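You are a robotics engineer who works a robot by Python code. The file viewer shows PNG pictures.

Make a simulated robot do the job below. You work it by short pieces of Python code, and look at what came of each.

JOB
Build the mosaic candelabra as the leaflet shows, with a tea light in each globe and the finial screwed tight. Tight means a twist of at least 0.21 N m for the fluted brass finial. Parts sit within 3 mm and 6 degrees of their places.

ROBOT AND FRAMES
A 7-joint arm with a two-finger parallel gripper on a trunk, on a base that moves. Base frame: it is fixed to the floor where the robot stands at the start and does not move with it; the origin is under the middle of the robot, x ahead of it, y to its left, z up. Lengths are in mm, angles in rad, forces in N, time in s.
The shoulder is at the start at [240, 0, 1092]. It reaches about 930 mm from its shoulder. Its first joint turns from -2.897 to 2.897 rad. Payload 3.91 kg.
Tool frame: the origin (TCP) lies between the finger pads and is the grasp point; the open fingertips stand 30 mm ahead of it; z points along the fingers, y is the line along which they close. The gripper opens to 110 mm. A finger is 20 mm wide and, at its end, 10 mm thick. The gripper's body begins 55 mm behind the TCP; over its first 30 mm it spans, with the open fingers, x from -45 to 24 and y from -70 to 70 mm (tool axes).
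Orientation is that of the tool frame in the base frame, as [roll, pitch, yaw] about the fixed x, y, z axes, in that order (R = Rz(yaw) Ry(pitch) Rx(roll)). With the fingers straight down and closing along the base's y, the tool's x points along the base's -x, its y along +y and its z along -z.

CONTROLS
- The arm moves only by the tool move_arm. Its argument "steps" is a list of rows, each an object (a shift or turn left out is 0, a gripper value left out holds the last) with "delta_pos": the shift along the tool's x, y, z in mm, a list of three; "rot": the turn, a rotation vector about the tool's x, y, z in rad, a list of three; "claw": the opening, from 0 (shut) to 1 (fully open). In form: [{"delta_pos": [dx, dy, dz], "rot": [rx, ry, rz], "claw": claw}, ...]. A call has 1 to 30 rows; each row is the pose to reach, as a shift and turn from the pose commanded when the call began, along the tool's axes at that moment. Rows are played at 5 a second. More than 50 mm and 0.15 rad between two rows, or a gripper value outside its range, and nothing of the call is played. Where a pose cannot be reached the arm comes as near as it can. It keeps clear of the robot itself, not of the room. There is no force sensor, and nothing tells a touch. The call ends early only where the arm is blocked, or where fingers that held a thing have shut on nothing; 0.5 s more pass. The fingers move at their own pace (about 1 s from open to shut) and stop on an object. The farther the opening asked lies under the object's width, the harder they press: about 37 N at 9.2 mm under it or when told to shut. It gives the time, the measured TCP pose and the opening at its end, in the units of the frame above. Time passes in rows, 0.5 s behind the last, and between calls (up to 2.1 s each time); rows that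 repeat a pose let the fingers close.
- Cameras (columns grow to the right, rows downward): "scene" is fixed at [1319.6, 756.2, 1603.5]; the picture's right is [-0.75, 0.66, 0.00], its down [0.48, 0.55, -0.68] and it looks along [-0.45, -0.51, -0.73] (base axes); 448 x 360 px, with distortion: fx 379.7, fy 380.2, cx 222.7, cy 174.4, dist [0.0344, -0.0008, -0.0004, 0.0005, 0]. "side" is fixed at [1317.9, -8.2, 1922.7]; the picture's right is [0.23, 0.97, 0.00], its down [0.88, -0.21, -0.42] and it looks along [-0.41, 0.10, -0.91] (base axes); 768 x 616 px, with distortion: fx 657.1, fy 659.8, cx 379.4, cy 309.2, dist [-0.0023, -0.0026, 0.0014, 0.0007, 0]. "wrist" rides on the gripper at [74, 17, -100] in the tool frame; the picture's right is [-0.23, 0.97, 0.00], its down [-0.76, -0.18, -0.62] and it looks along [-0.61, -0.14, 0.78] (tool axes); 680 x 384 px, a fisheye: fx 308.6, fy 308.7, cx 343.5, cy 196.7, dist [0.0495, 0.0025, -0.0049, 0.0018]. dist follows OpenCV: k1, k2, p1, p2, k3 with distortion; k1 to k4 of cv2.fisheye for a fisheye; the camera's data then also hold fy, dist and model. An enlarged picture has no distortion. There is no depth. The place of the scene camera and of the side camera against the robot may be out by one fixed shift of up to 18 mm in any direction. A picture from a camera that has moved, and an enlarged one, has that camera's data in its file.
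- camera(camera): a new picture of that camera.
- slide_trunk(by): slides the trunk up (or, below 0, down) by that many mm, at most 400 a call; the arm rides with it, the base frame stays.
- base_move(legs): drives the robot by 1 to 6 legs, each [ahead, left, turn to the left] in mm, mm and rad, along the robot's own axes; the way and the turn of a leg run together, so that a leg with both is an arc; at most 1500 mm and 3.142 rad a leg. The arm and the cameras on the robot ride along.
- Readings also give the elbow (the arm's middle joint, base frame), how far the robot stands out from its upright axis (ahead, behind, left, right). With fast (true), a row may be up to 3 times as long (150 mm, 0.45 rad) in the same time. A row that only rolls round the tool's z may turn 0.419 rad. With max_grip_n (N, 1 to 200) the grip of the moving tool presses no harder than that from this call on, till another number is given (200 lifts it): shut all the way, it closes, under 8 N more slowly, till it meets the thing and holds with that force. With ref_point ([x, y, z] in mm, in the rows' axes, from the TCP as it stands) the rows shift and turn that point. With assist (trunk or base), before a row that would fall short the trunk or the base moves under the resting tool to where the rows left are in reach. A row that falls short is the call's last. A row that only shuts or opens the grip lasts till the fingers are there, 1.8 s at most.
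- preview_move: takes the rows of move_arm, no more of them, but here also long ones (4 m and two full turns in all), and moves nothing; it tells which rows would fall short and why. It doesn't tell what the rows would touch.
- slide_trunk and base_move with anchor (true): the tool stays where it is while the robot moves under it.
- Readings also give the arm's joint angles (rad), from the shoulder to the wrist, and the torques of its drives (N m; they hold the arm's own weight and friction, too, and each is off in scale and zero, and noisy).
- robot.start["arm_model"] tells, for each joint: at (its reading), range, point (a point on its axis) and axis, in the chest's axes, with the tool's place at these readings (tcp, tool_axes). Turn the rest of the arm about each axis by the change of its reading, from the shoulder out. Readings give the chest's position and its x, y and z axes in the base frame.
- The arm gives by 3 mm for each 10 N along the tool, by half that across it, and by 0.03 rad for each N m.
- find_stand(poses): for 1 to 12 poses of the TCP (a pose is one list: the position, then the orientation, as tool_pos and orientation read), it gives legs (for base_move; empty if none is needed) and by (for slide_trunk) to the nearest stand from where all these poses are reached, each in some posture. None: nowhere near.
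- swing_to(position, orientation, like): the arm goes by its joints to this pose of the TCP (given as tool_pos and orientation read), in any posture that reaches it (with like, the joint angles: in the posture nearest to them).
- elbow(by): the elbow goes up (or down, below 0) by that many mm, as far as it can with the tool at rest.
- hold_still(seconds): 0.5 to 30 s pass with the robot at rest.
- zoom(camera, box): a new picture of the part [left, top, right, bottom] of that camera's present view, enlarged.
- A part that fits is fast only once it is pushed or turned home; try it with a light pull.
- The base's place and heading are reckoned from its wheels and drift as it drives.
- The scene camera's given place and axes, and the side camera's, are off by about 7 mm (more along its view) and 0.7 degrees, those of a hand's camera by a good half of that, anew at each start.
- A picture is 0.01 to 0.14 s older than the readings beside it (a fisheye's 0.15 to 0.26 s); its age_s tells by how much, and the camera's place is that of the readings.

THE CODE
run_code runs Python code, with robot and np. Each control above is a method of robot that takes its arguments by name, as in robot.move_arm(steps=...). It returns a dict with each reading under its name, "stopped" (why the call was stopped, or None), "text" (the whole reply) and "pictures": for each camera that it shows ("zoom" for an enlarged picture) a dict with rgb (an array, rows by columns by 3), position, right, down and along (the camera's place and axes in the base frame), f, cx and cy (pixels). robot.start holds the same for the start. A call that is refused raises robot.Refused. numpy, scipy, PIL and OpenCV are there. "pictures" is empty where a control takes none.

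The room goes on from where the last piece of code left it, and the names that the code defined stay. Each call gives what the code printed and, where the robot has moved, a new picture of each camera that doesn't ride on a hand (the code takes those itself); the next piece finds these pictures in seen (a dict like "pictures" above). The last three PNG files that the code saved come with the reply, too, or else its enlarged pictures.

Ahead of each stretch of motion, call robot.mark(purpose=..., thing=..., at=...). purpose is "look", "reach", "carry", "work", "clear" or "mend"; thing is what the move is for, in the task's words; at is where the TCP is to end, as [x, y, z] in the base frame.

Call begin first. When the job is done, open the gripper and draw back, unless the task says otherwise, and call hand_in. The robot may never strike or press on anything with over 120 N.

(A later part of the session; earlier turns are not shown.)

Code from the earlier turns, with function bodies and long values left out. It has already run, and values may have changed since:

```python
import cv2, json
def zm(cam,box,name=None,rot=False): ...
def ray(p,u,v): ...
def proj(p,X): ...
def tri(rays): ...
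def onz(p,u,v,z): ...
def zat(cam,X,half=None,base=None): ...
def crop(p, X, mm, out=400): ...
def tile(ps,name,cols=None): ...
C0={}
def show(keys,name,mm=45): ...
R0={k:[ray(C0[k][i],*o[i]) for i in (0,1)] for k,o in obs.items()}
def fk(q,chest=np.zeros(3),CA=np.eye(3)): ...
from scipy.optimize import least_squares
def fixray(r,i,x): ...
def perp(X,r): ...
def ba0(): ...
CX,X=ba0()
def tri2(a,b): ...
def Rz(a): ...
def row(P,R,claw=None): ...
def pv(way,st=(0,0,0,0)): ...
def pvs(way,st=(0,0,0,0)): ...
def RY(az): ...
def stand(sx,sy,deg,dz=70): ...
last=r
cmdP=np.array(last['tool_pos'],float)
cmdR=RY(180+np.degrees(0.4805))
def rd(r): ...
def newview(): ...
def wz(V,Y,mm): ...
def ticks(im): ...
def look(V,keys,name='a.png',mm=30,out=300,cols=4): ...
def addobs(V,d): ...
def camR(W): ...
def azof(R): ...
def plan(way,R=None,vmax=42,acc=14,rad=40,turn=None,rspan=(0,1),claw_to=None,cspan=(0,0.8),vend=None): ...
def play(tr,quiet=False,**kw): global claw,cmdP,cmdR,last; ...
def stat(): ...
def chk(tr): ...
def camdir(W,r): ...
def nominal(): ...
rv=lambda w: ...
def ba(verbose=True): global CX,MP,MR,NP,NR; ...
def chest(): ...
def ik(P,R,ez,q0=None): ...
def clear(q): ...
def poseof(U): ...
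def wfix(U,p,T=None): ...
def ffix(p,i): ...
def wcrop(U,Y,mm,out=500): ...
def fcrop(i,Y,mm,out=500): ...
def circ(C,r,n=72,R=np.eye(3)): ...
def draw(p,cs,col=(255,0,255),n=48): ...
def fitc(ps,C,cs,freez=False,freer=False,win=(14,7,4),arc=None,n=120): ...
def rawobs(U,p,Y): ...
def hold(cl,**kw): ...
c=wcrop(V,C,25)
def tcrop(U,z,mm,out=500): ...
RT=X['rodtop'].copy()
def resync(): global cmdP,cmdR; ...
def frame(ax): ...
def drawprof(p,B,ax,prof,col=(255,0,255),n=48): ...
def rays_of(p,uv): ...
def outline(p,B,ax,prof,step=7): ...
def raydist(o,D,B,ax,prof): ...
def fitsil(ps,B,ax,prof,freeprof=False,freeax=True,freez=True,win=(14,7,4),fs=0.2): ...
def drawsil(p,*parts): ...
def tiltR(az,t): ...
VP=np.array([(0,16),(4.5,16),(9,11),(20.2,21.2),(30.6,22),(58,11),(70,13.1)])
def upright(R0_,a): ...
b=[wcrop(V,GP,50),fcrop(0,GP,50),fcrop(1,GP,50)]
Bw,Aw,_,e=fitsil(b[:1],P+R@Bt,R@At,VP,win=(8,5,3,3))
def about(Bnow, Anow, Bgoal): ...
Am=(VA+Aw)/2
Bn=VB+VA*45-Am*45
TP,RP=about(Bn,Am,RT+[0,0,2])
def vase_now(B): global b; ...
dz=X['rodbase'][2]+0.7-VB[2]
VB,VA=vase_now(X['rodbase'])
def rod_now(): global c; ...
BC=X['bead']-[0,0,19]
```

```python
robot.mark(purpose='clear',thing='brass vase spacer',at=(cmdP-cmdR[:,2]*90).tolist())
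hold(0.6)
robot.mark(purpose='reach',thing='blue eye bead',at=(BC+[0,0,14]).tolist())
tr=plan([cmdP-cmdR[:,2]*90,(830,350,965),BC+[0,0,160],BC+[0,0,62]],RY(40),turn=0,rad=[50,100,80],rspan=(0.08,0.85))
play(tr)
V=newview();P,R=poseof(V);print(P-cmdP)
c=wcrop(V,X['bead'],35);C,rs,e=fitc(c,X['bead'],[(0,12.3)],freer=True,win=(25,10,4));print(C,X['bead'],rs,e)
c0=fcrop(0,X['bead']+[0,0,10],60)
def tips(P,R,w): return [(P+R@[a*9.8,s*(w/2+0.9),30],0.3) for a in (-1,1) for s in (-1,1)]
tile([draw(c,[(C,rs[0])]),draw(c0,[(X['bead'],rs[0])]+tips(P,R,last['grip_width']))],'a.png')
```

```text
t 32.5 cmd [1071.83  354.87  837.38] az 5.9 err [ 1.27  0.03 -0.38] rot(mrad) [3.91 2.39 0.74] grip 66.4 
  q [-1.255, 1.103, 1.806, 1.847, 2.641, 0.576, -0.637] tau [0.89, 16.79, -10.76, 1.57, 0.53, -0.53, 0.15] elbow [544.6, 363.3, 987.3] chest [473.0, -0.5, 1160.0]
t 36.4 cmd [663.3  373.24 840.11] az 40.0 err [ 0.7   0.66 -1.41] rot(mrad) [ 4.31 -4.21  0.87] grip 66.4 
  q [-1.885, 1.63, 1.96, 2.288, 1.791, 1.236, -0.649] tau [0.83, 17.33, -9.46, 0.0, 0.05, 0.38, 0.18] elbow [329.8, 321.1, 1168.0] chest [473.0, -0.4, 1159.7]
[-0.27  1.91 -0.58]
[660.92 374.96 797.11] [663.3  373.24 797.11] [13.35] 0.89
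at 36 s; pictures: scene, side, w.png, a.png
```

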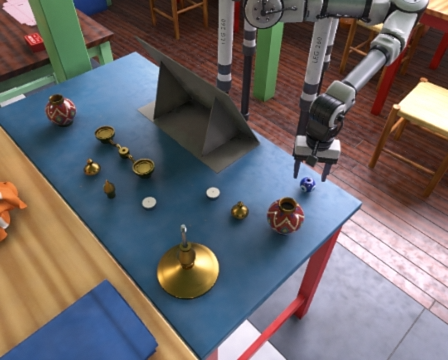

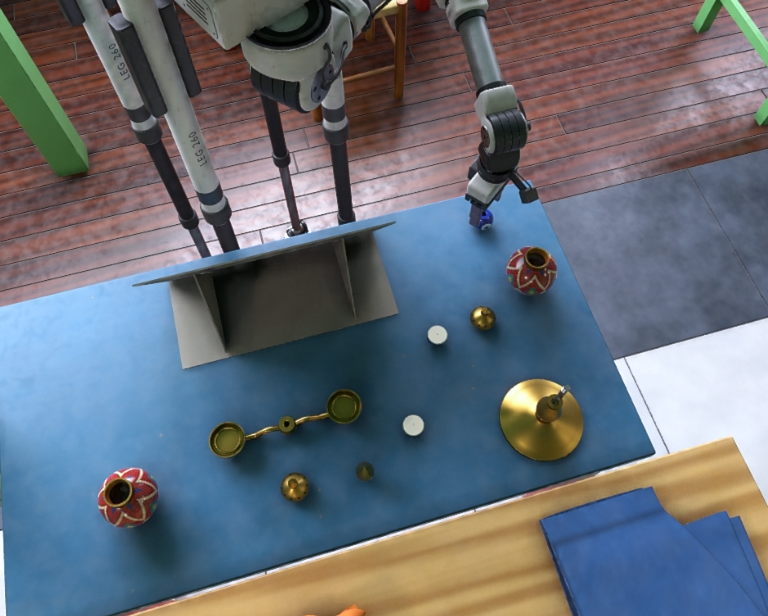

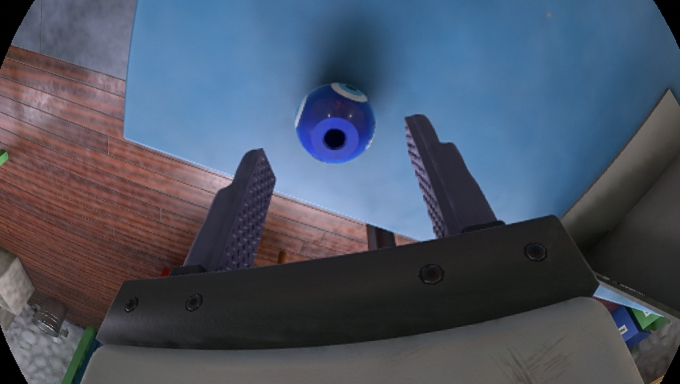

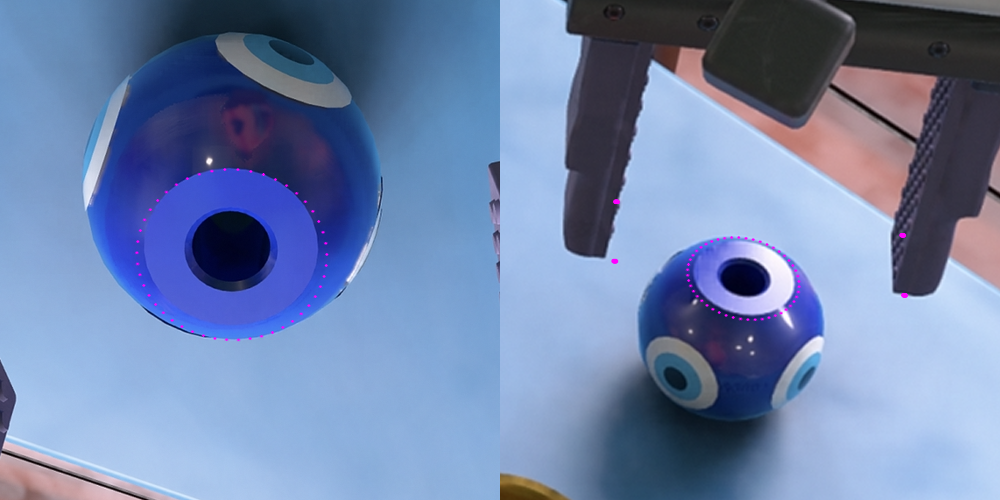

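```python
C,rs,e=fitc(c,onz(c,231,248,X['bead'][2]),[(0,12.2),(0,6.5)],freer=True,win=(5,3));print(C,rs,e)
robot.mark(purpose='reach',thing='blue eye bead',at=(BC+[0,0,14]).tolist())
G=cmdP+(C+[0,0,-4]-P)
play(plan([G+[0,0,30],G],acc=10,rad=10),quiet=True)
play([(cmdP,cmdR,0.0)]*3)
V=newview();P,R=poseof(V);Y=np.r_[P[:2],C[2]];c=wcrop(V,Y,32)
C2,_,e=fitc(c,Y,[(0,rs[0]),(0,rs[1])],win=(12,5,3));C3,_,e=fitc(c,C2,[(0,rs[0]),(0,rs[1])],freez=True,win=(4,3));print('in tool',R.T@(C2-P),R.T@(C3-P),e)
tile([draw(c,[(C2,rs[0]),(C2,rs[1])])],'a.png');BR=rs
```

```text
[662.07 375.67 797.11] [12.14  6.52] 0.03
t 39.1 cmd [662.34 373.76 793.69] az 40.0 err [0.16 0.94 0.41] rot(mrad) [ 4.31 -4.21  0.87] grip 43.2 
  q [-1.868, 1.564, 2.054, 2.238, 1.894, 1.197, -0.653] tau [1.01, 16.67, -8.45, 0.0, 0.18, 0.28, 0.18] elbow [330.3, 325.2, 1138.8] chest [472.7, -1.0, 1158.6]
in tool [ 0.51 -0.15 -2.61] [ 0.53 -0.15 -2.62] 0.04
at 39 s; pictures: scene, side, w.png, a.png
```

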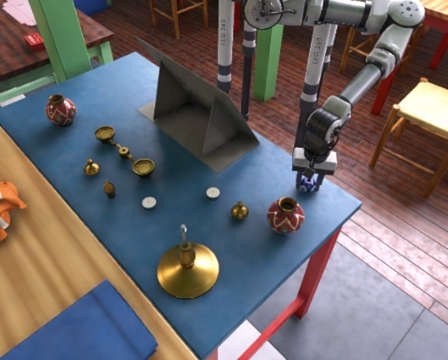

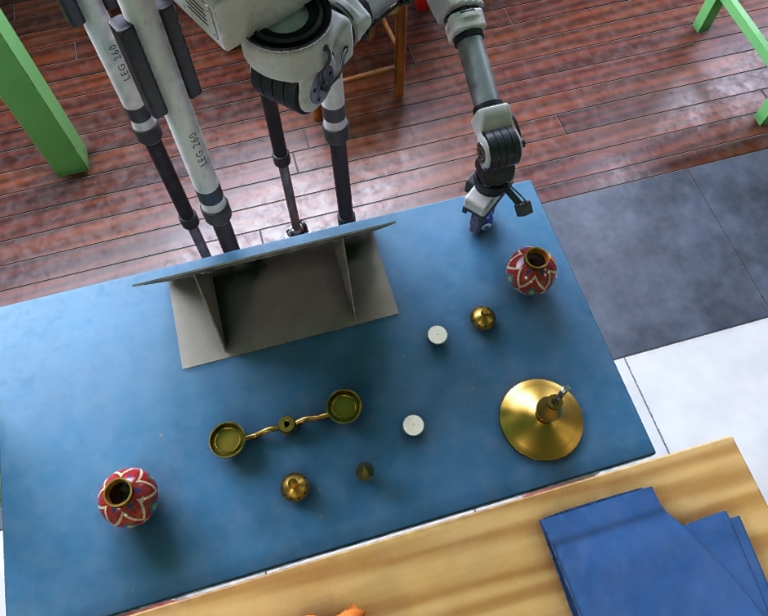

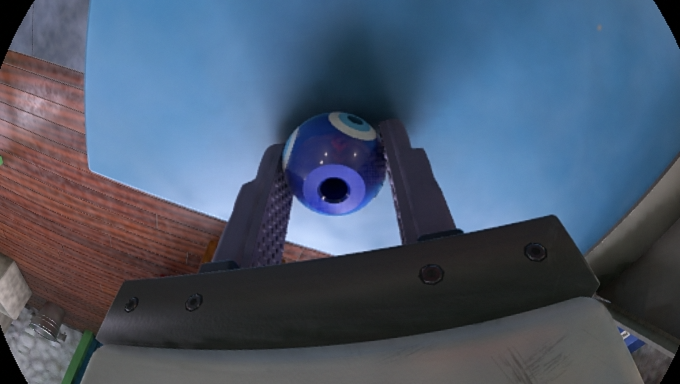

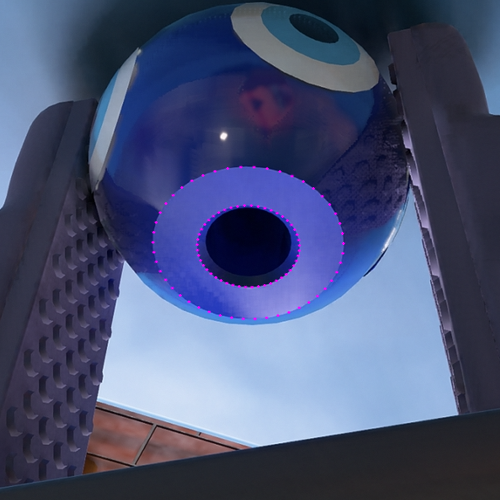

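```python
robot.mark(purpose='carry',thing='blue eye bead',at=[1083,355,904])
Ct=R.T@(C2-P)
tr=plan([cmdP+[0,0,150],(880,362,1012),RT+[0,0,62]],rad=[90,100],acc=8,vmax=36)
t=chk(tr);assert t.startswith('every'),t
play(tr)
V=newview();P,R=poseof(V);Y=P+R@Ct;c1=wcrop(V,Y,32)
C2,_,e=fitc(c1,Y,[(0,BR[0]),(0,BR[1])],freez=True,win=(8,4,3));print('bead',C2,'in tool',R.T@(C2-P),e)
VT=X['rodbase']+[0,0,70];c2=wcrop(V,VT+[0,0,15],32);Cv,_,e=fitc(c2,VT,[(0,13.05)],win=(25,10,4),arc=(25,130));print('vase top',Cv,e)
c0=fcrop(0,RT+[0,0,30],45);Cs,_,e=fitc(c0,C2,[(0,BR[0]),(0,BR[1])],win=(14,6,3));Cr,_,e2=fitc(c0,RT,[(0,3.95)],win=(5,3));print('scene bead',Cs,e,'rod',Cr,e2)
tile([draw(c1,[(C2,BR[0])]),draw(c2,[(Cv,13.05),(Cv+[0,0,50],5)]),draw(c0,[(Cs,BR[0]),(Cr,3.95)])],'a.png')
```

```text
t 43.5 cmd [1083.42  355.45 1007.5 ] az 40.0 err [0.58 1.05 0.1 ] rot(mrad) [3.27 0.14 1.87] grip 43.2 
  q [-0.721, 1.768, 1.684, 1.333, 1.354, 1.508, -0.815] tau [1.6, 25.33, -10.29, -1.37, 0.21, 0.18, 0.12] elbow [722.1, 363.2, 1226.8] chest [473.1, -2.1, 1161.0]
bead [1083.38  358.62 1010.16] in tool [ 0.62 -0.16 -2.65] 0.12
vase top [1084.02  359.2   868.53] 0.24
scene bead [1083.82  355.49 1010.16] 0.51 rod [1083.48  355.84  945.5 ] 0.24
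at 44 s; pictures: scene, side, w.png, a.png
```

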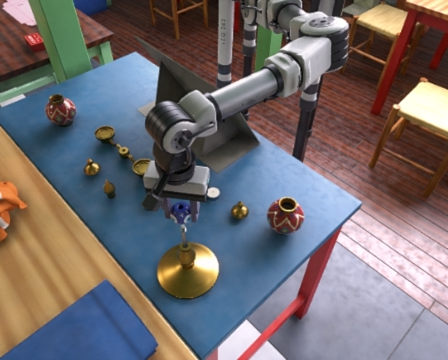

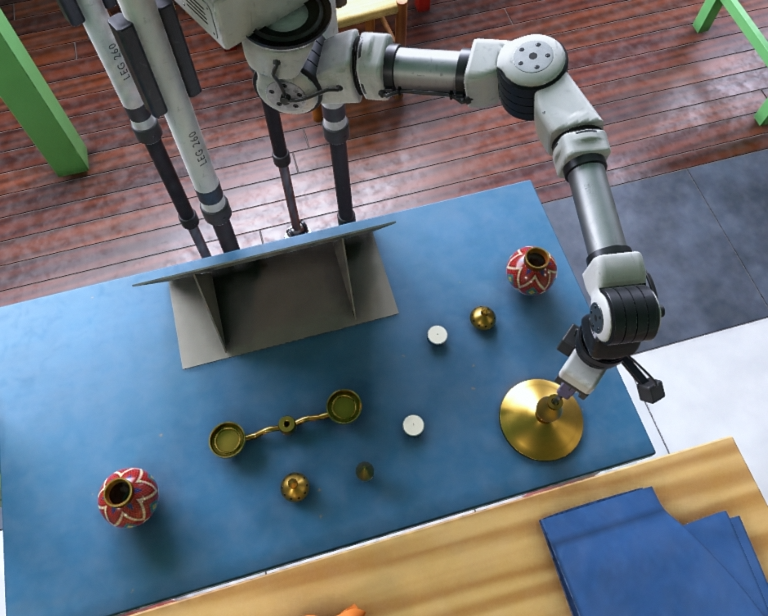

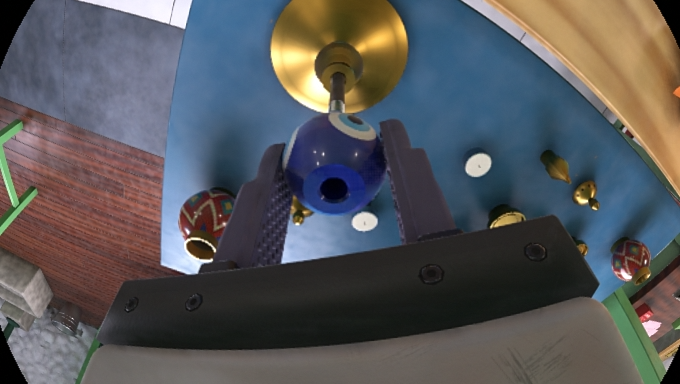

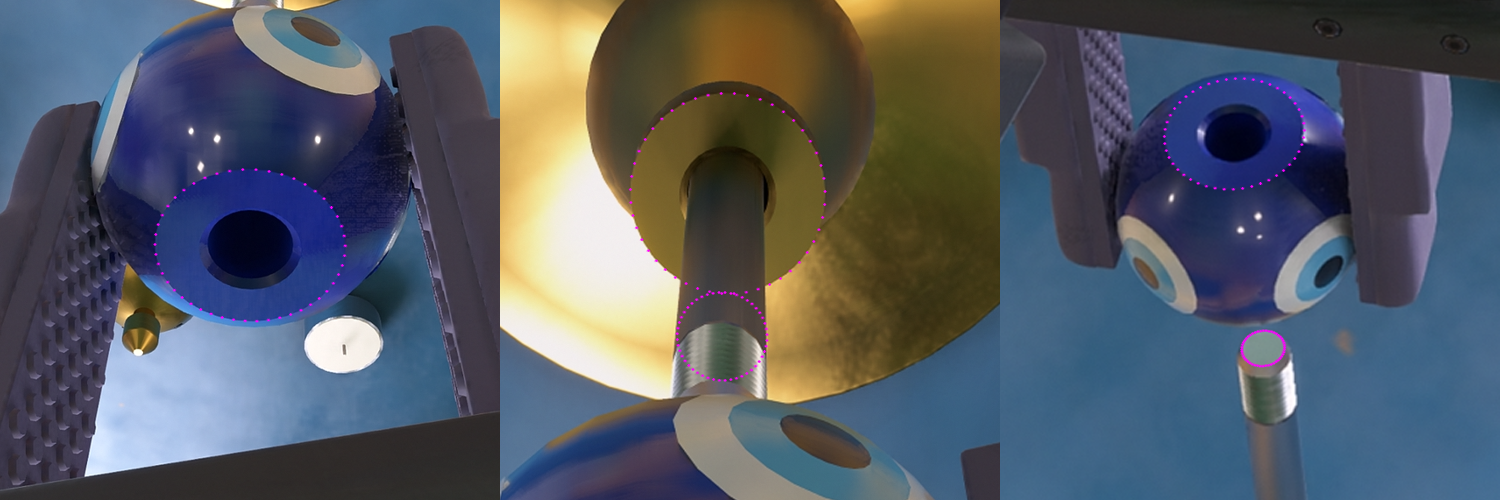

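```python
X['vasetop']=VT
for k,rr in [('tea1',19),('tea2',19),('globe1',24),('globe2',24),('cap1',2),('fin',2),('cap2',2)]:
    V['crops'][k]=wcrop(V,X[k],32,300)
tile([V['crops'][k] for k in ['tea1','tea2','globe1','globe2','cap1','fin','cap2']],'c.png',4);Vb=V
robot.mark(purpose='carry',thing='blue eye bead',at=[1083,355,904])
z0=cmdP[2]-C2[2]
play(plan([cmdP+[0.2,0.45,-40]],acc=8,vmax=12,vend=5))
assert abs(last['tool_pos'][2]-cmdP[2])<3
V=newview();P,R=poseof(V);Y=P+R@Ct;c1=wcrop(V,Y,32);C2,_,e=fitc(c1,Y,[(0,BR[0]),(0,BR[1])],freez=True,win=(8,4,3));print('bead',C2,'in tool',R.T@(C2-P),e)
assert e<0.4 and np.linalg.norm(R.T@(C2-P)-Ct)<1
play(plan([np.r_[cmdP[:2],VT[2]+38+z0]],acc=8,vmax=16,vend=4))
V=newview();P,R=poseof(V);Y=P+R@Ct;c1=wcrop(V,Y,40);C2,_,e=fitc(c1,Y,[(0,BR[0])],freez=True,win=(8,4,3));print('bead',C2,'in tool',R.T@(C2-P),e)
c0=fcrop(0,VT+[0,0,20],55)
tile([draw(c1,[(C2,BR[0])]),draw(c0,[(VT,13),(VT+[0,0,38],BR[0]),(RT,4)])],'a.png')
```

```text
t 45.1 cmd [1083.62  355.9   967.5 ] az 40.0 err [-0.02 -0.4  -1.4 ] rot(mrad) [3.27 0.14 1.87] grip 43.2 
  q [-0.717, 1.716, 1.726, 1.344, 1.396, 1.454, -0.826] tau [1.73, 25.1, -10.35, -1.92, 0.19, 0.06, 0.08] elbow [723.0, 366.1, 1204.8] chest [473.1, -2.1, 1161.0]
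bead [1083.69  357.1   969.09] in tool [ 0.6  -0.17 -2.64] 0.14
t 46.8 cmd [1083.62  355.9   903.87] az 40.0 err [-0.42  0.2   0.93] rot(mrad) [ 4.56 -1.39  3.87] grip 43.2 
  q [-0.707, 1.635, 1.792, 1.335, 1.459, 1.37, -0.831] tau [4.4, 24.57, -10.67, -1.98, 0.15, -0.52, 0.15] elbow [728.9, 366.4, 1177.2] chest [472.9, -2.2, 1161.1]
bead [1083.05  357.74  907.46] in tool [ 0.68 -0.15 -2.75] 0.04
at 47 s; pictures: scene, side, c.png, w.png, a.png
```

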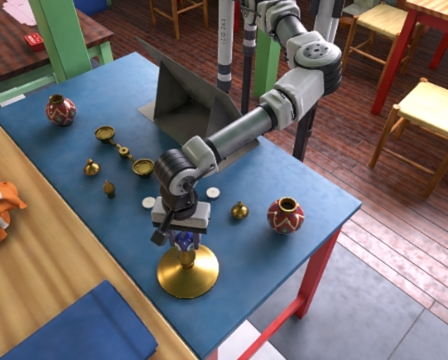

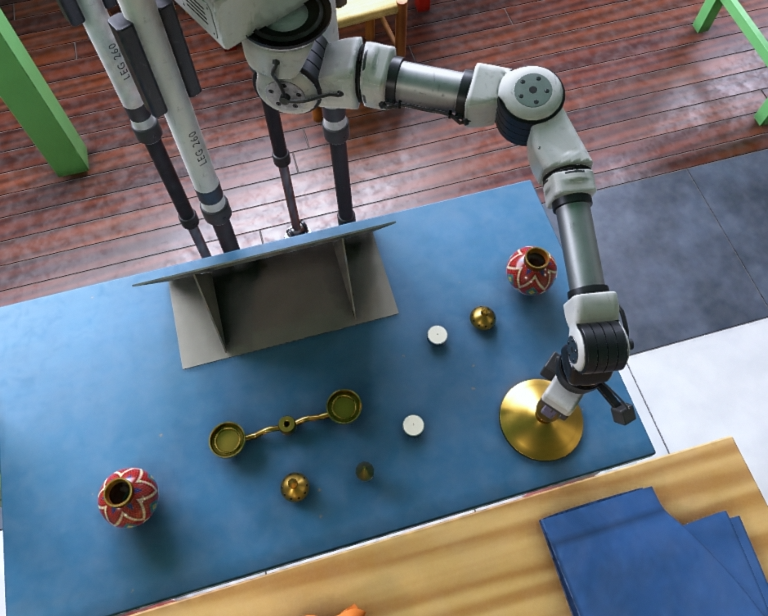

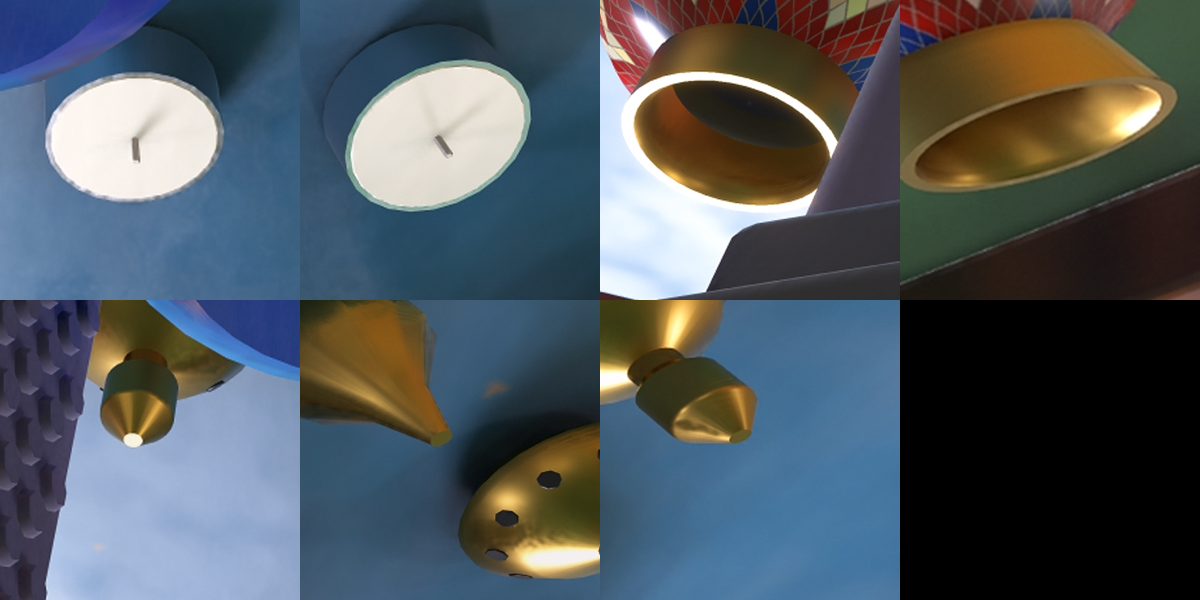

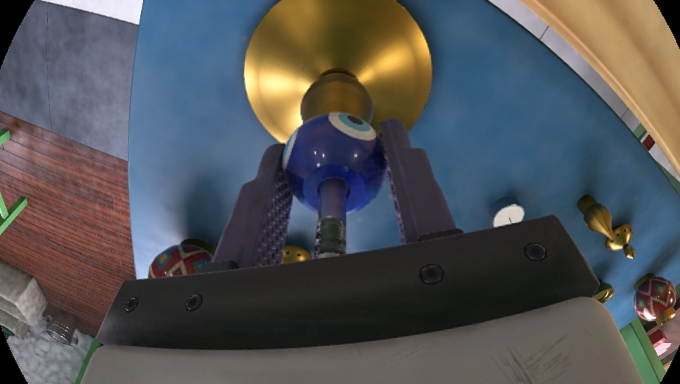

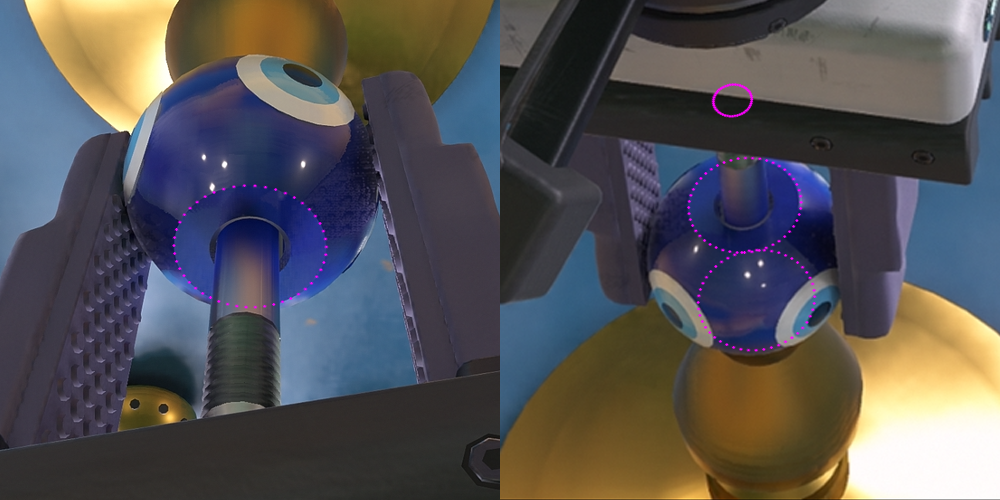

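```python
def addfixed(U,d):
    for k,uv in d.items():
        p=U['crops'][k];o,dd=ray(p,*uv);U['obs'][k]=rawobs(U,p,o+dd*100)
addfixed(Vb,{'tea1':(135,138),'tea2':(138.5,137),'globe1':(131,141.5),'globe2':(137,133),'cap1':(133.5,140),'fin':(141,138),'cap2':(138.5,137)})
R0['vasetop']=None;R0.pop('vasetop');Vb['obs']['rodbase']=rawobs(Vb,c2,Cv-[0,0,70])
Xo=dict(X);X.update(ba());print({k:(X[k]-Xo[k]).round(1).tolist() for k in R0})
RT=X['rodtop'].copy();TZ=X['tea1'][2]-16.2
robot.mark(purpose='clear',thing='blue eye bead',at=(cmdP+[0,0,90]).tolist())
hold(0.54)
H=X['hub'];azh=np.degrees(np.arctan2(*(X['cupR']-X['cupL'])[1::-1]));print(azh)
robot.mark(purpose='reach',thing='two-cup arm',at=(H+[0,0,8]).tolist())
tr=plan([cmdP+[0,0,110],(1020,60,960),H+[0,0,110],H+[0,0,52]],RY(azh),rad=[45,120,50],rspan=(0.15,0.85),claw_to=0.48,cspan=(0.3,0.8))
t=chk(tr);assert t.startswith('every'),t
play(tr)
V=newview();P,R=poseof(V);print(P-cmdP)
c=wcrop(V,H,35);c0=fcrop(0,H+[0,0,10],60)
tile([draw(c,[(H,14),(H,6.5)]),draw(c0,[(H,14)]+tips(P,R,last['grip_width']))],'a.png')
```

```text
cost 48.694943354432695 261 
cams [ 6.1  -0.01  1.4   6.79  2.75  3.68 11.25  8.79 -1.98 -0.59  0.2  -2.92] 
mount [-2.8   2.57  1.79 -5.3  -1.76  1.49] g [9.81 1.04 0.95] 
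views [[-0.56  1.61 -0.38 -0.54  0.83 -1.84]
 [ 0.38  1.58 -0.48  1.49  1.46  0.3 ]
 [-0.24  0.71 -0.14 -0.44 -0.28 -0.37]
 [-0.62 -0.35 -0.38 -0.7   0.34 -0.1 ]] 
nominal [[  73.45   18.83  -99.88]
 [  73.29   19.94  -99.61]
 [  75.45   18.22  -98.34]
 [  75.78   16.22  -99.61]
 [  73.28   17.71  -99.21]
 [  73.98   17.75  -97.61]
 [  75.33   17.8   -99.48]
 [  74.64   17.66 -102.08]
 [  74.69   15.27 -101.3 ]
 [  72.54   16.28 -101.4 ]
 [  74.49   15.54 -100.76]
 [  73.01   17.3   -99.97]
 [  74.62   15.23  -99.09]
 [  75.17   16.6   -99.99]
 [  74.95   16.43  -98.84]]
{'rodtop': [1.0, 1.4, -0.1], 'vase': [1.0, 0.7, -0.6], 'bead': [0.2, 1.0, -0.7], 'hub': [1.5, 0.4, -0.8], 'fin': [1.6, 0.7, -0.4], 'cupR': [1.4, 0.6, -0.7], 'tea1': [0.9, 1.0, -0.6], 'cap1': [0.7, 1.2, -0.5], 'cap2': [1.7, 0.5, -0.6], 'rodbase': [1.0, 1.4, -0.4], 'cupL': [1.7, 0.2, -0.7], 'tea2': [1.4, 0.9, -0.6], 'globe1': [0.3, 1.4, -0.5], 'globe2': [2.1, -0.1, -0.5]}
t 47.6 cmd [1083.62  355.9   903.87] az 40.0 err [ 1.08 -0.2  -0.67] rot(mrad) [ 4.56 -1.39  3.87] grip 59.2 
  q [-0.705, 1.634, 1.792, 1.333, 1.459, 1.368, -0.833] tau [1.69, 26.26, -10.25, -2.21, 0.11, 0.4, 0.21] elbow [729.7, 366.4, 1177.6] chest [473.0, -2.2, 1161.0]
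93.09492539871796
t 51.7 cmd [993.51 -89.27 834.63] az 93.1 err [1.19 0.87 0.37] rot(mrad) [ 3.14 -2.43  0.18] grip 53.2 
  q [-0.124, 1.662, 1.957, 1.929, 1.623, 1.18, -2.943] tau [0.89, 21.03, -10.22, -1.13, 0.21, 0.33, 0.15] elbow [876.3, 222.9, 1180.1] chest [473.1, -0.7, 1159.2]
[0.83 1.22 0.21]
at 52 s; pictures: scene, side, w.png, a.png
```

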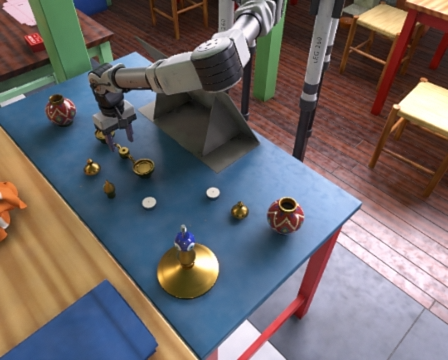

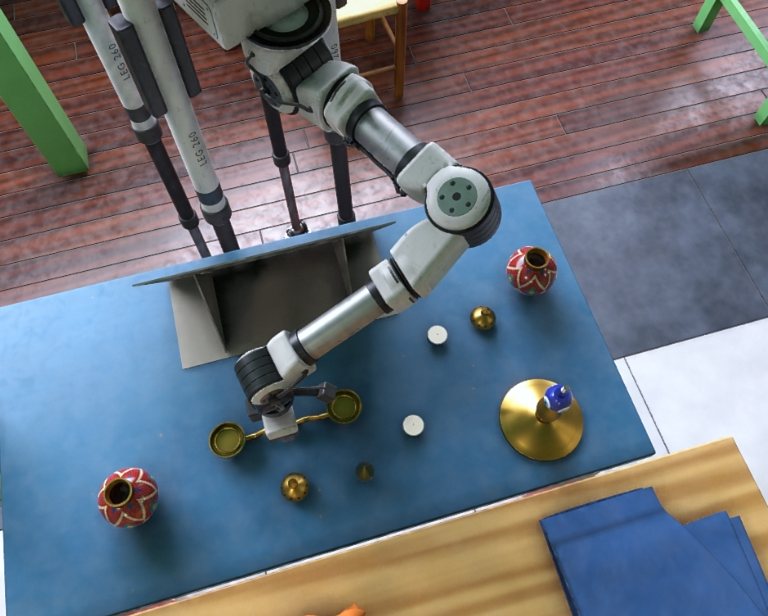

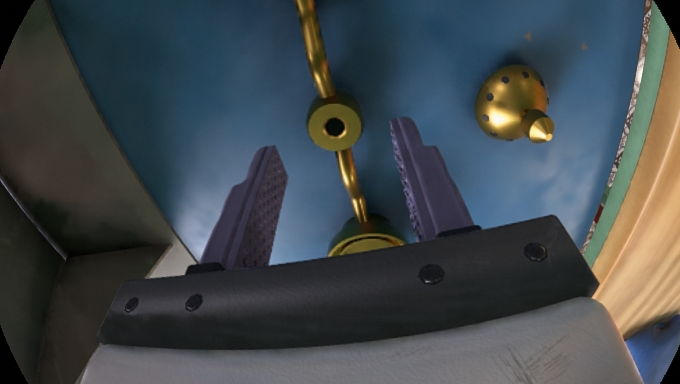

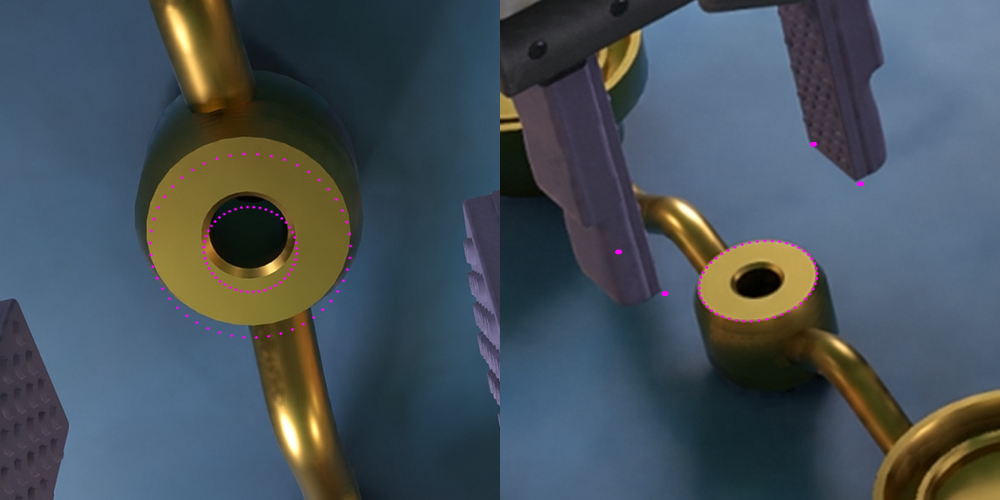

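```python
def relfix(c,Cw,Y,c0,tipuv,P,R,w):
    # shift of the tool pose that makes the wrist ray meet Y and the fingertips meet the fixed camera's rays
    d=Cw-c['position'];d/=np.linalg.norm(d)
    def res(x):
        return np.concatenate([perp(Y,(c['position']+x,d))/0.3]+[perp(P+x+R@[a*9.8,s*(w/2+0.95),30],ray(c0,*uv))/0.4 for a,s,uv in tipuv]+[x/np.array([2,2,1.0])])
    s=least_squares(res,np.zeros(3));print('pose shift',s.x,'cost',round(s.cost,1));return s.x
C,HR,e=fitc(c,onz(c,249,234,H[2]),[(0,14),(0,6.5)],freer=True,win=(6,3));print(C-H,HR,e)
dx=relfix(c,C,H,c0,[(1,-1,(357,180)),(-1,-1,(308,141)),(1,1,(160,291))],P,R,last['grip_width'])
G=cmdP+(H+[0,0,7.6]-(P+dx));print(G)
play(plan([G+[0,0,25],G],acc=10,vend=6,rad=10))
play([(cmdP,cmdR,0.0)]*4)
V=newview();P,R=poseof(V);Y=np.r_[P[:2],H[2]];c=wcrop(V,Y,32)
C2,_,e=fitc(c,Y,[(0,HR[0])],win=(16,6,3));C2,_,e=fitc(c,C2,[(0,HR[0])],freez=True,win=(4,3));Ct=R.T@(C2-P);print('in tool',Ct,e)
tile([draw(c,[(C2,HR[0])])],'a.png')
```

```text
[0.15 2.18 0.  ] [14.13  6.53] 0.05
pose shift [-0.07 -2.32 -0.64] cost 1.8
[992.75 -88.16 790.65]
t 53.1 cmd [992.75 -88.16 790.65] az 93.1 err [-0.95 -0.94  1.55] rot(mrad) [ 3.03 -0.43  0.19] grip 53.2 
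  q [-0.101, 1.593, 2.028, 1.885, 1.698, 1.133, -2.953] tau [1.26, 20.02, -9.42, -0.82, 0.17, 0.28, 0.11] elbow [880.9, 218.2, 1154.6] chest [473.1, -0.8, 1159.2]
t 54.7 cmd [992.75 -88.16 790.65] az 93.1 err [-1.05 -0.84  1.45] rot(mrad) [ 3.14 -2.43  0.18] grip 31.3 
  q [-0.101, 1.593, 2.028, 1.885, 1.698, 1.131, -2.953] tau [1.22, 19.83, -9.66, -0.9, -0.11, 0.49, 0.29] elbow [880.9, 218.2, 1154.6] chest [473.1, -0.8, 1159.2]
in tool [-0.21 -0.13  7.21] 0.22
at 55 s; pictures: scene, side, w.png, a.png
```

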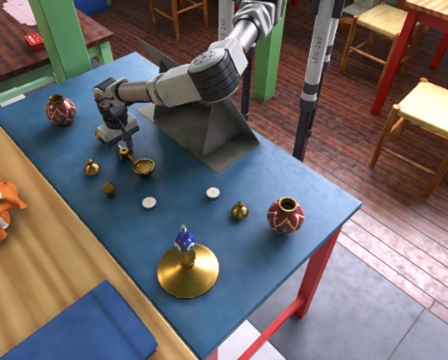

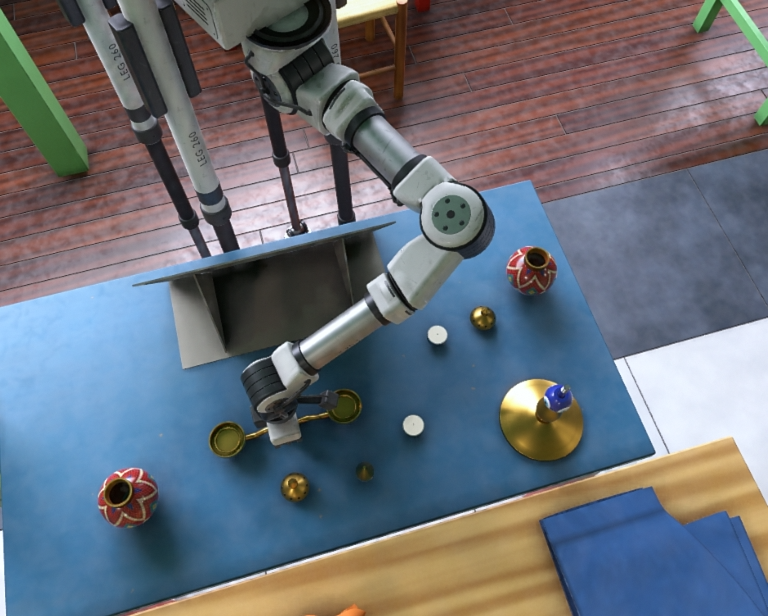

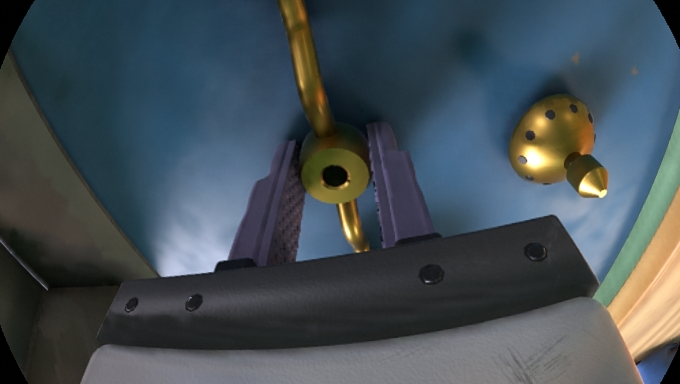

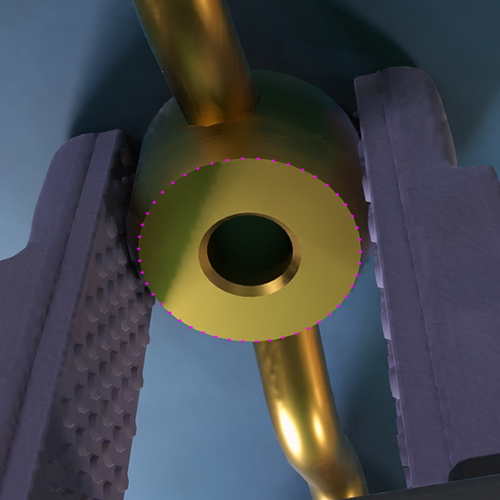

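```python
robot.mark(purpose='carry',thing='two-cup arm',at=[1084,356,938])
CR={}
for k in ('cupL','cupR'):
    ps=[ffix(p,i) for i,p in enumerate(C0[k])]
    CR[k]=fitc(ps,X[k],[(0,32),(0,29.5)],freez=True,freer=True,win=(5,3));print(k,CR[k],X[k])
    print('  inner',fitc(ps,X[k]-[0,0,5],[(0,22.7),(0,21.2)],freez=True,freer=True,win=(4,3,2)))
play(plan([cmdP+[0,0,25]],acc=4,vmax=10))
def hub_now():
    global V,P,R,C2,c
    V=newview();P,R=poseof(V);Y=P+R@Ct;c=wcrop(V,Y,32,400)
    C2,_,e=fitc(c,Y,[(0,HR[0])],freez=True,win=(12,5,3));print('hub',C2,'in tool',R.T@(C2-P),e)
    ims=[draw(c,[(C2,HR[0])]),cv2.resize(V['W']['rgb'][:,148:532],(400,400))];out=[]
    for s in (-1,1):
        Y=C2+R[:,0]*s*105+[0,0,7.5];ps=[fcrop(i,Y,45,400) for i in (0,1)]
        Cc,_,e=fitc(ps,Y,[(0,32)],freez=True,win=(16,8,4));Cc,_,e=fitc(ps,Cc,[(0,CR['cupR'][1][0]),(0,CR['cupR'][1][1])],freez=True,win=(5,3));print('cup',Cc,e);out.append(Cc)
        ims+=[draw(p,[(Cc,32)]) for p in ps]
    tile([ims[i] for i in (0,2,4,1,3,5)],'a.png',3);return out
cups=hub_now()
```

```text
cupL (array([ 999.24, -194.46,  790.88]), array([31.53, 29.14]), 0.45) [ 999.39 -194.39  790.21]
  inner (array([ 998.52, -194.82,  784.82]), array([22.47, 20.81]), 0.19)
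cupR (array([987.96,  15.87, 790.89]), array([31.54, 29.11]), 0.47) [988.03  15.83 790.25]
  inner (array([987.2 ,  15.9 , 784.84]), array([22.45, 20.82]), 0.17)
t 56.2 cmd [992.75 -88.16 815.65] az 93.1 err [ 1.65  0.26 -0.85] rot(mrad) [ 3.03 -0.43  0.19] grip 31.3 
  q [-0.117, 1.63, 1.988, 1.911, 1.658, 1.159, -2.946] tau [1.71, 22.12, -11.69, -1.42, 0.1, 0.49, 0.29] elbow [878.0, 222.6, 1168.3] chest [473.3, -0.8, 1159.1]
hub [993.33 -87.87 807.87] in tool [-0.17 -0.1   7.13] 0.0
cup [ 999.19 -193.88  815.26] 0.26
cup [987.9   16.49 814.99] 0.25
at 56 s; pictures: scene, side, w.png, a.png
```

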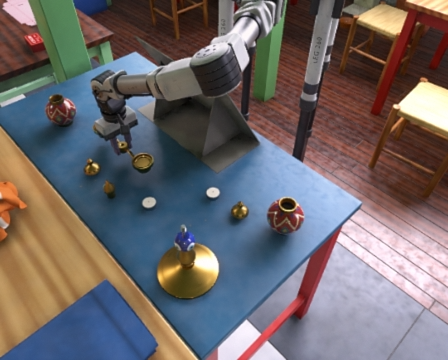

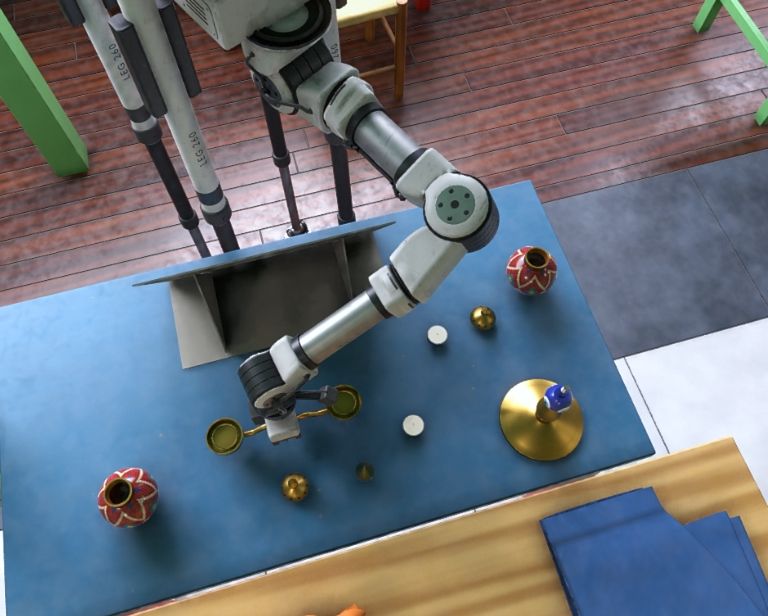

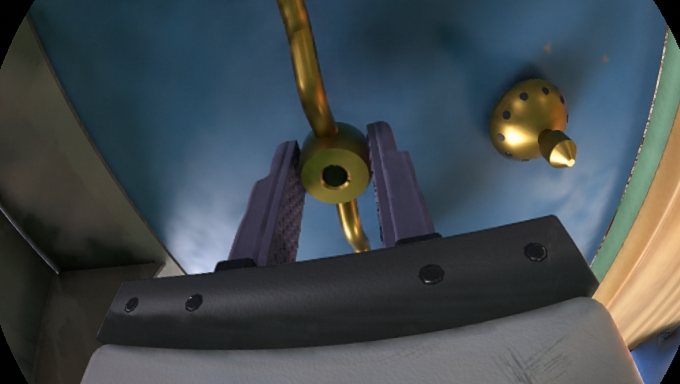

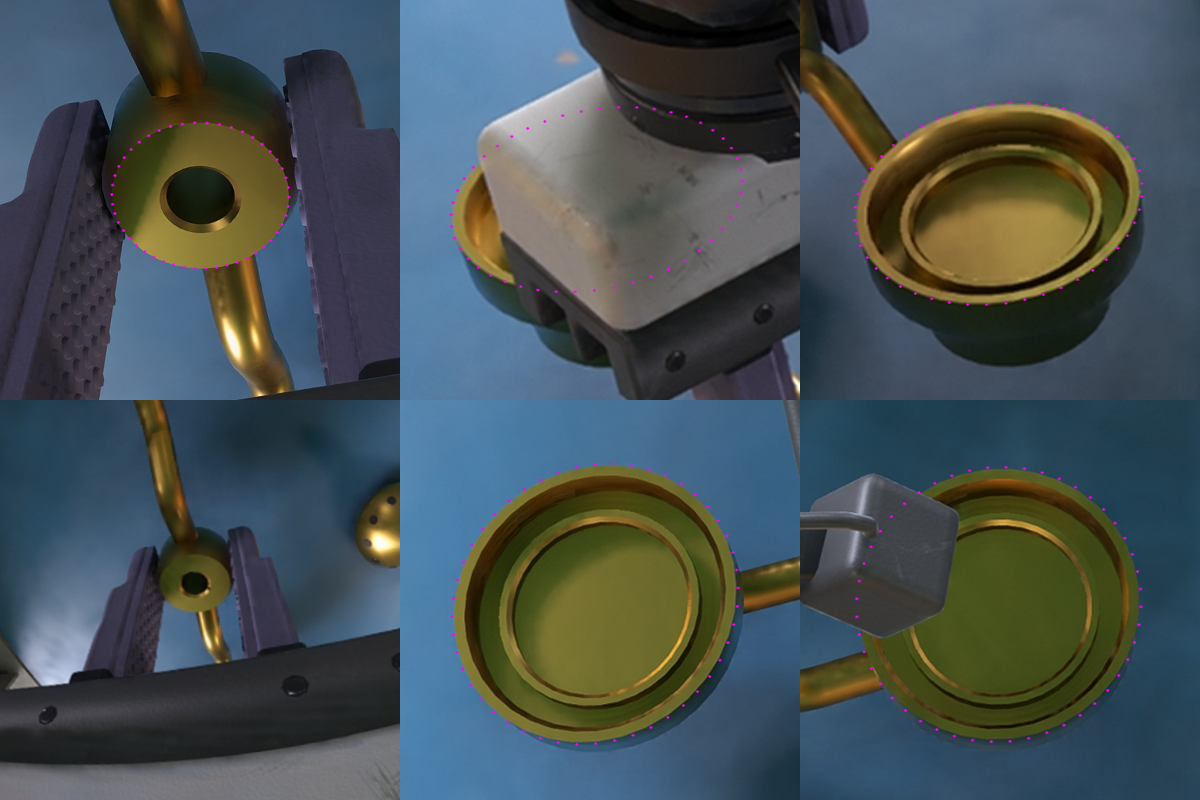

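```python
tr=plan([cmdP+[0,0,70],(1035,130,1003),RT+[-0.8,-0.9,52]],RY(94.5),rad=[60,90],acc=6,vmax=32,rspan=(0.3,0.9))
t=chk(tr);assert t.startswith('every'),t
play(tr)
cups=hub_now();mid=(cups[0]+cups[1])/2;print('mid',mid,'RT',RT)
BT=X['rodbase']+[0,0,108]
c2=wcrop(V,BT+[0,0,15],32);ps=[fcrop(i,BT+[0,0,30],50) for i in (0,1)]
Cv,_,e=fitc(c2,BT,[(0,BR[0])],win=(20,10,4),arc=(80,130));print('bead top wrist',Cv,e)
Cf,_,e=fitc(ps,BT,[(0,BR[0])],win=(6,4));print('bead top fixed',Cf,e)
tile([draw(c2,[(Cv,BR[0])])]+[draw(p,[(Cf,BR[0]),(RT,4),(mid-[0,0,8],14.1)]) for p in ps],'b.png')
```

```text
t 61.0 cmd [1083.59  355.96  997.4 ] az 94.5 err [-0.39 -0.16  0.6 ] rot(mrad) [ 5.86  2.05 -1.33] grip 31.3 
  q [-0.714, 1.789, 1.735, 1.337, 1.326, 1.47, -1.761] tau [1.28, 27.69, -11.76, -2.4, 0.19, 0.22, 0.14] elbow [722.2, 360.4, 1234.3] chest [473.1, -0.6, 1159.8]
hub [1083.55  355.32  989.84] in tool [-0.28 -0.14  7.29] 0.24
cup [1092.15  251.42  997.95] 0.45
cup [1076.7   461.18  999.38] 0.64
mid [1084.43  356.3   998.67] RT [1084.39  356.86  945.4 ]
bead top wrist [1083.9   357.93  906.12] 0.21
bead top fixed [1084.6   357.22  906.12] 0.78
at 61 s; pictures: scene, side, w.png, a.png, b.png
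```

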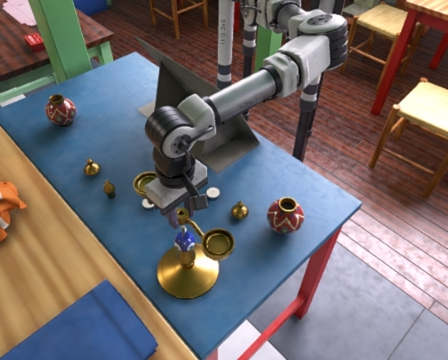

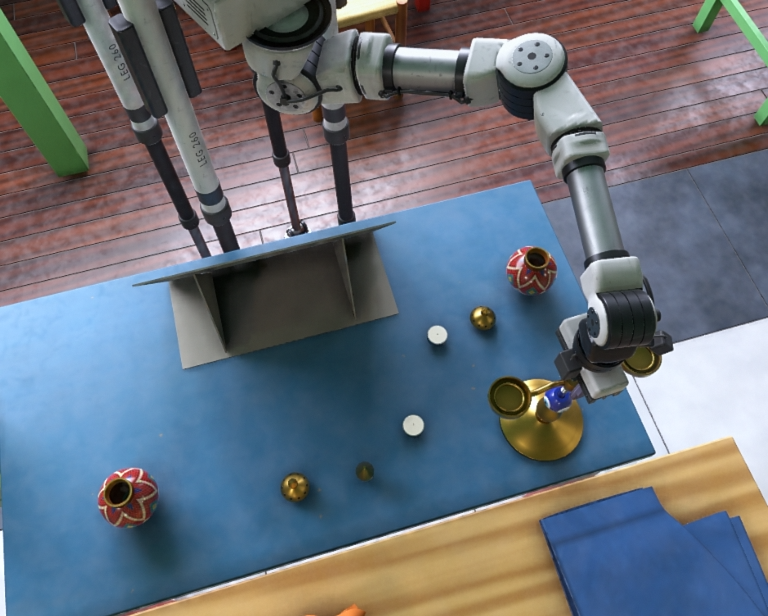

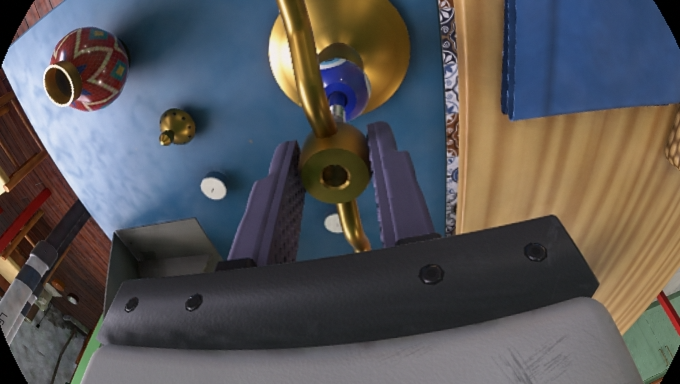

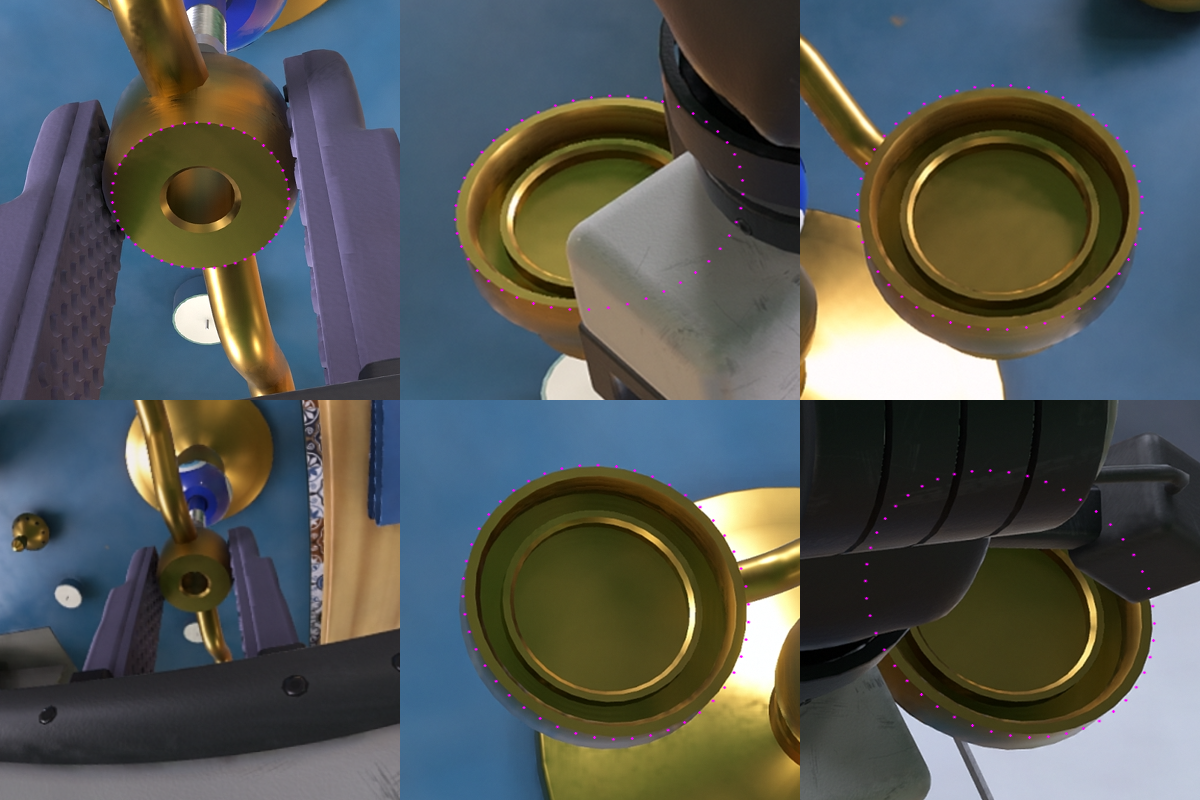

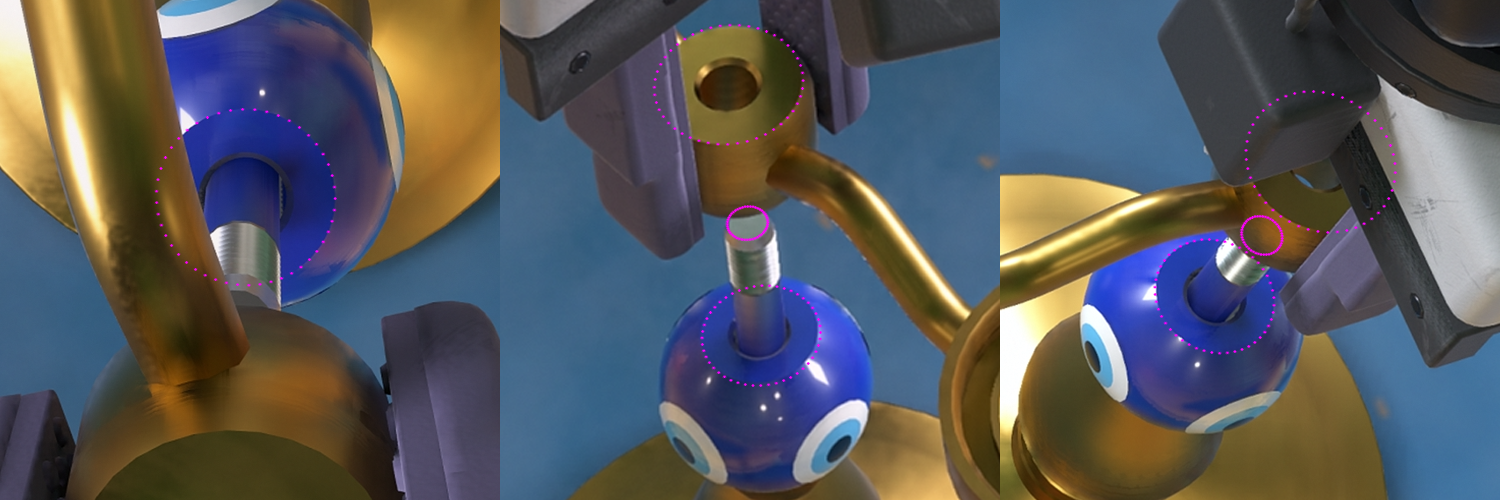

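```python
TP,RP=about(mid-[0,0,32],np.array([0,-0.006,1]),np.array([1084.5,357.6,RT[2]+5]))
play(plan([TP,TP-[0,0,16]],RP,turn=0,acc=8,vmax=9,vend=5,rad=5,rspan=(0,0.5)))
assert abs(last['tool_pos'][2]-cmdP[2])<3
cups=hub_now();mid=(cups[0]+cups[1])/2;print(mid)
assert abs(mid[2]-32-(RT[2]-11))<2
play(plan([cmdP+[0,0,BT[2]+32-mid[2]-0.3]],acc=8,vmax=12,vend=3))
cups=hub_now()
```

```text
t 62.5 cmd [1083.67  357.44  965.13] az 94.5 err [-0.87 -0.34 -0.93] rot(mrad) [ 0.81  2.19 -1.35] grip 31.3 
  q [-0.712, 1.742, 1.765, 1.335, 1.351, 1.426, -1.758] tau [0.73, 27.34, -12.0, -3.08, 0.05, 0.37, 0.09] elbow [724.3, 361.9, 1214.3] chest [473.2, -0.6, 1159.8]
hub [1083.16  357.63  957.07] in tool [-0.03 -0.07  6.91] 0.02
cup [1092.14  252.68  965.82] 0.48
cup [1076.38  462.59  964.33] 0.58
[1084.26  357.63  965.07]
t 63.7 cmd [1083.67  357.44  937.88] az 94.5 err [ 0.53 -0.44 -0.28] rot(mrad) [ 0.81  2.19 -1.35] grip 31.3 
  q [-0.707, 1.709, 1.792, 1.335, 1.379, 1.391, -1.763] tau [1.32, 26.71, -10.37, -2.15, 0.05, 0.24, 0.03] elbow [725.9, 362.7, 1202.2] chest [473.0, -0.7, 1159.8]
hub [1083.83  356.99  930.67] in tool [-0.03 -0.07  6.92] 0.03
cup [1092.32  252.39  939.87] 0.3
cup [1076.47  462.32  938.54] 0.46
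at 64 s; pictures: scene, side, w.png, a.png
```

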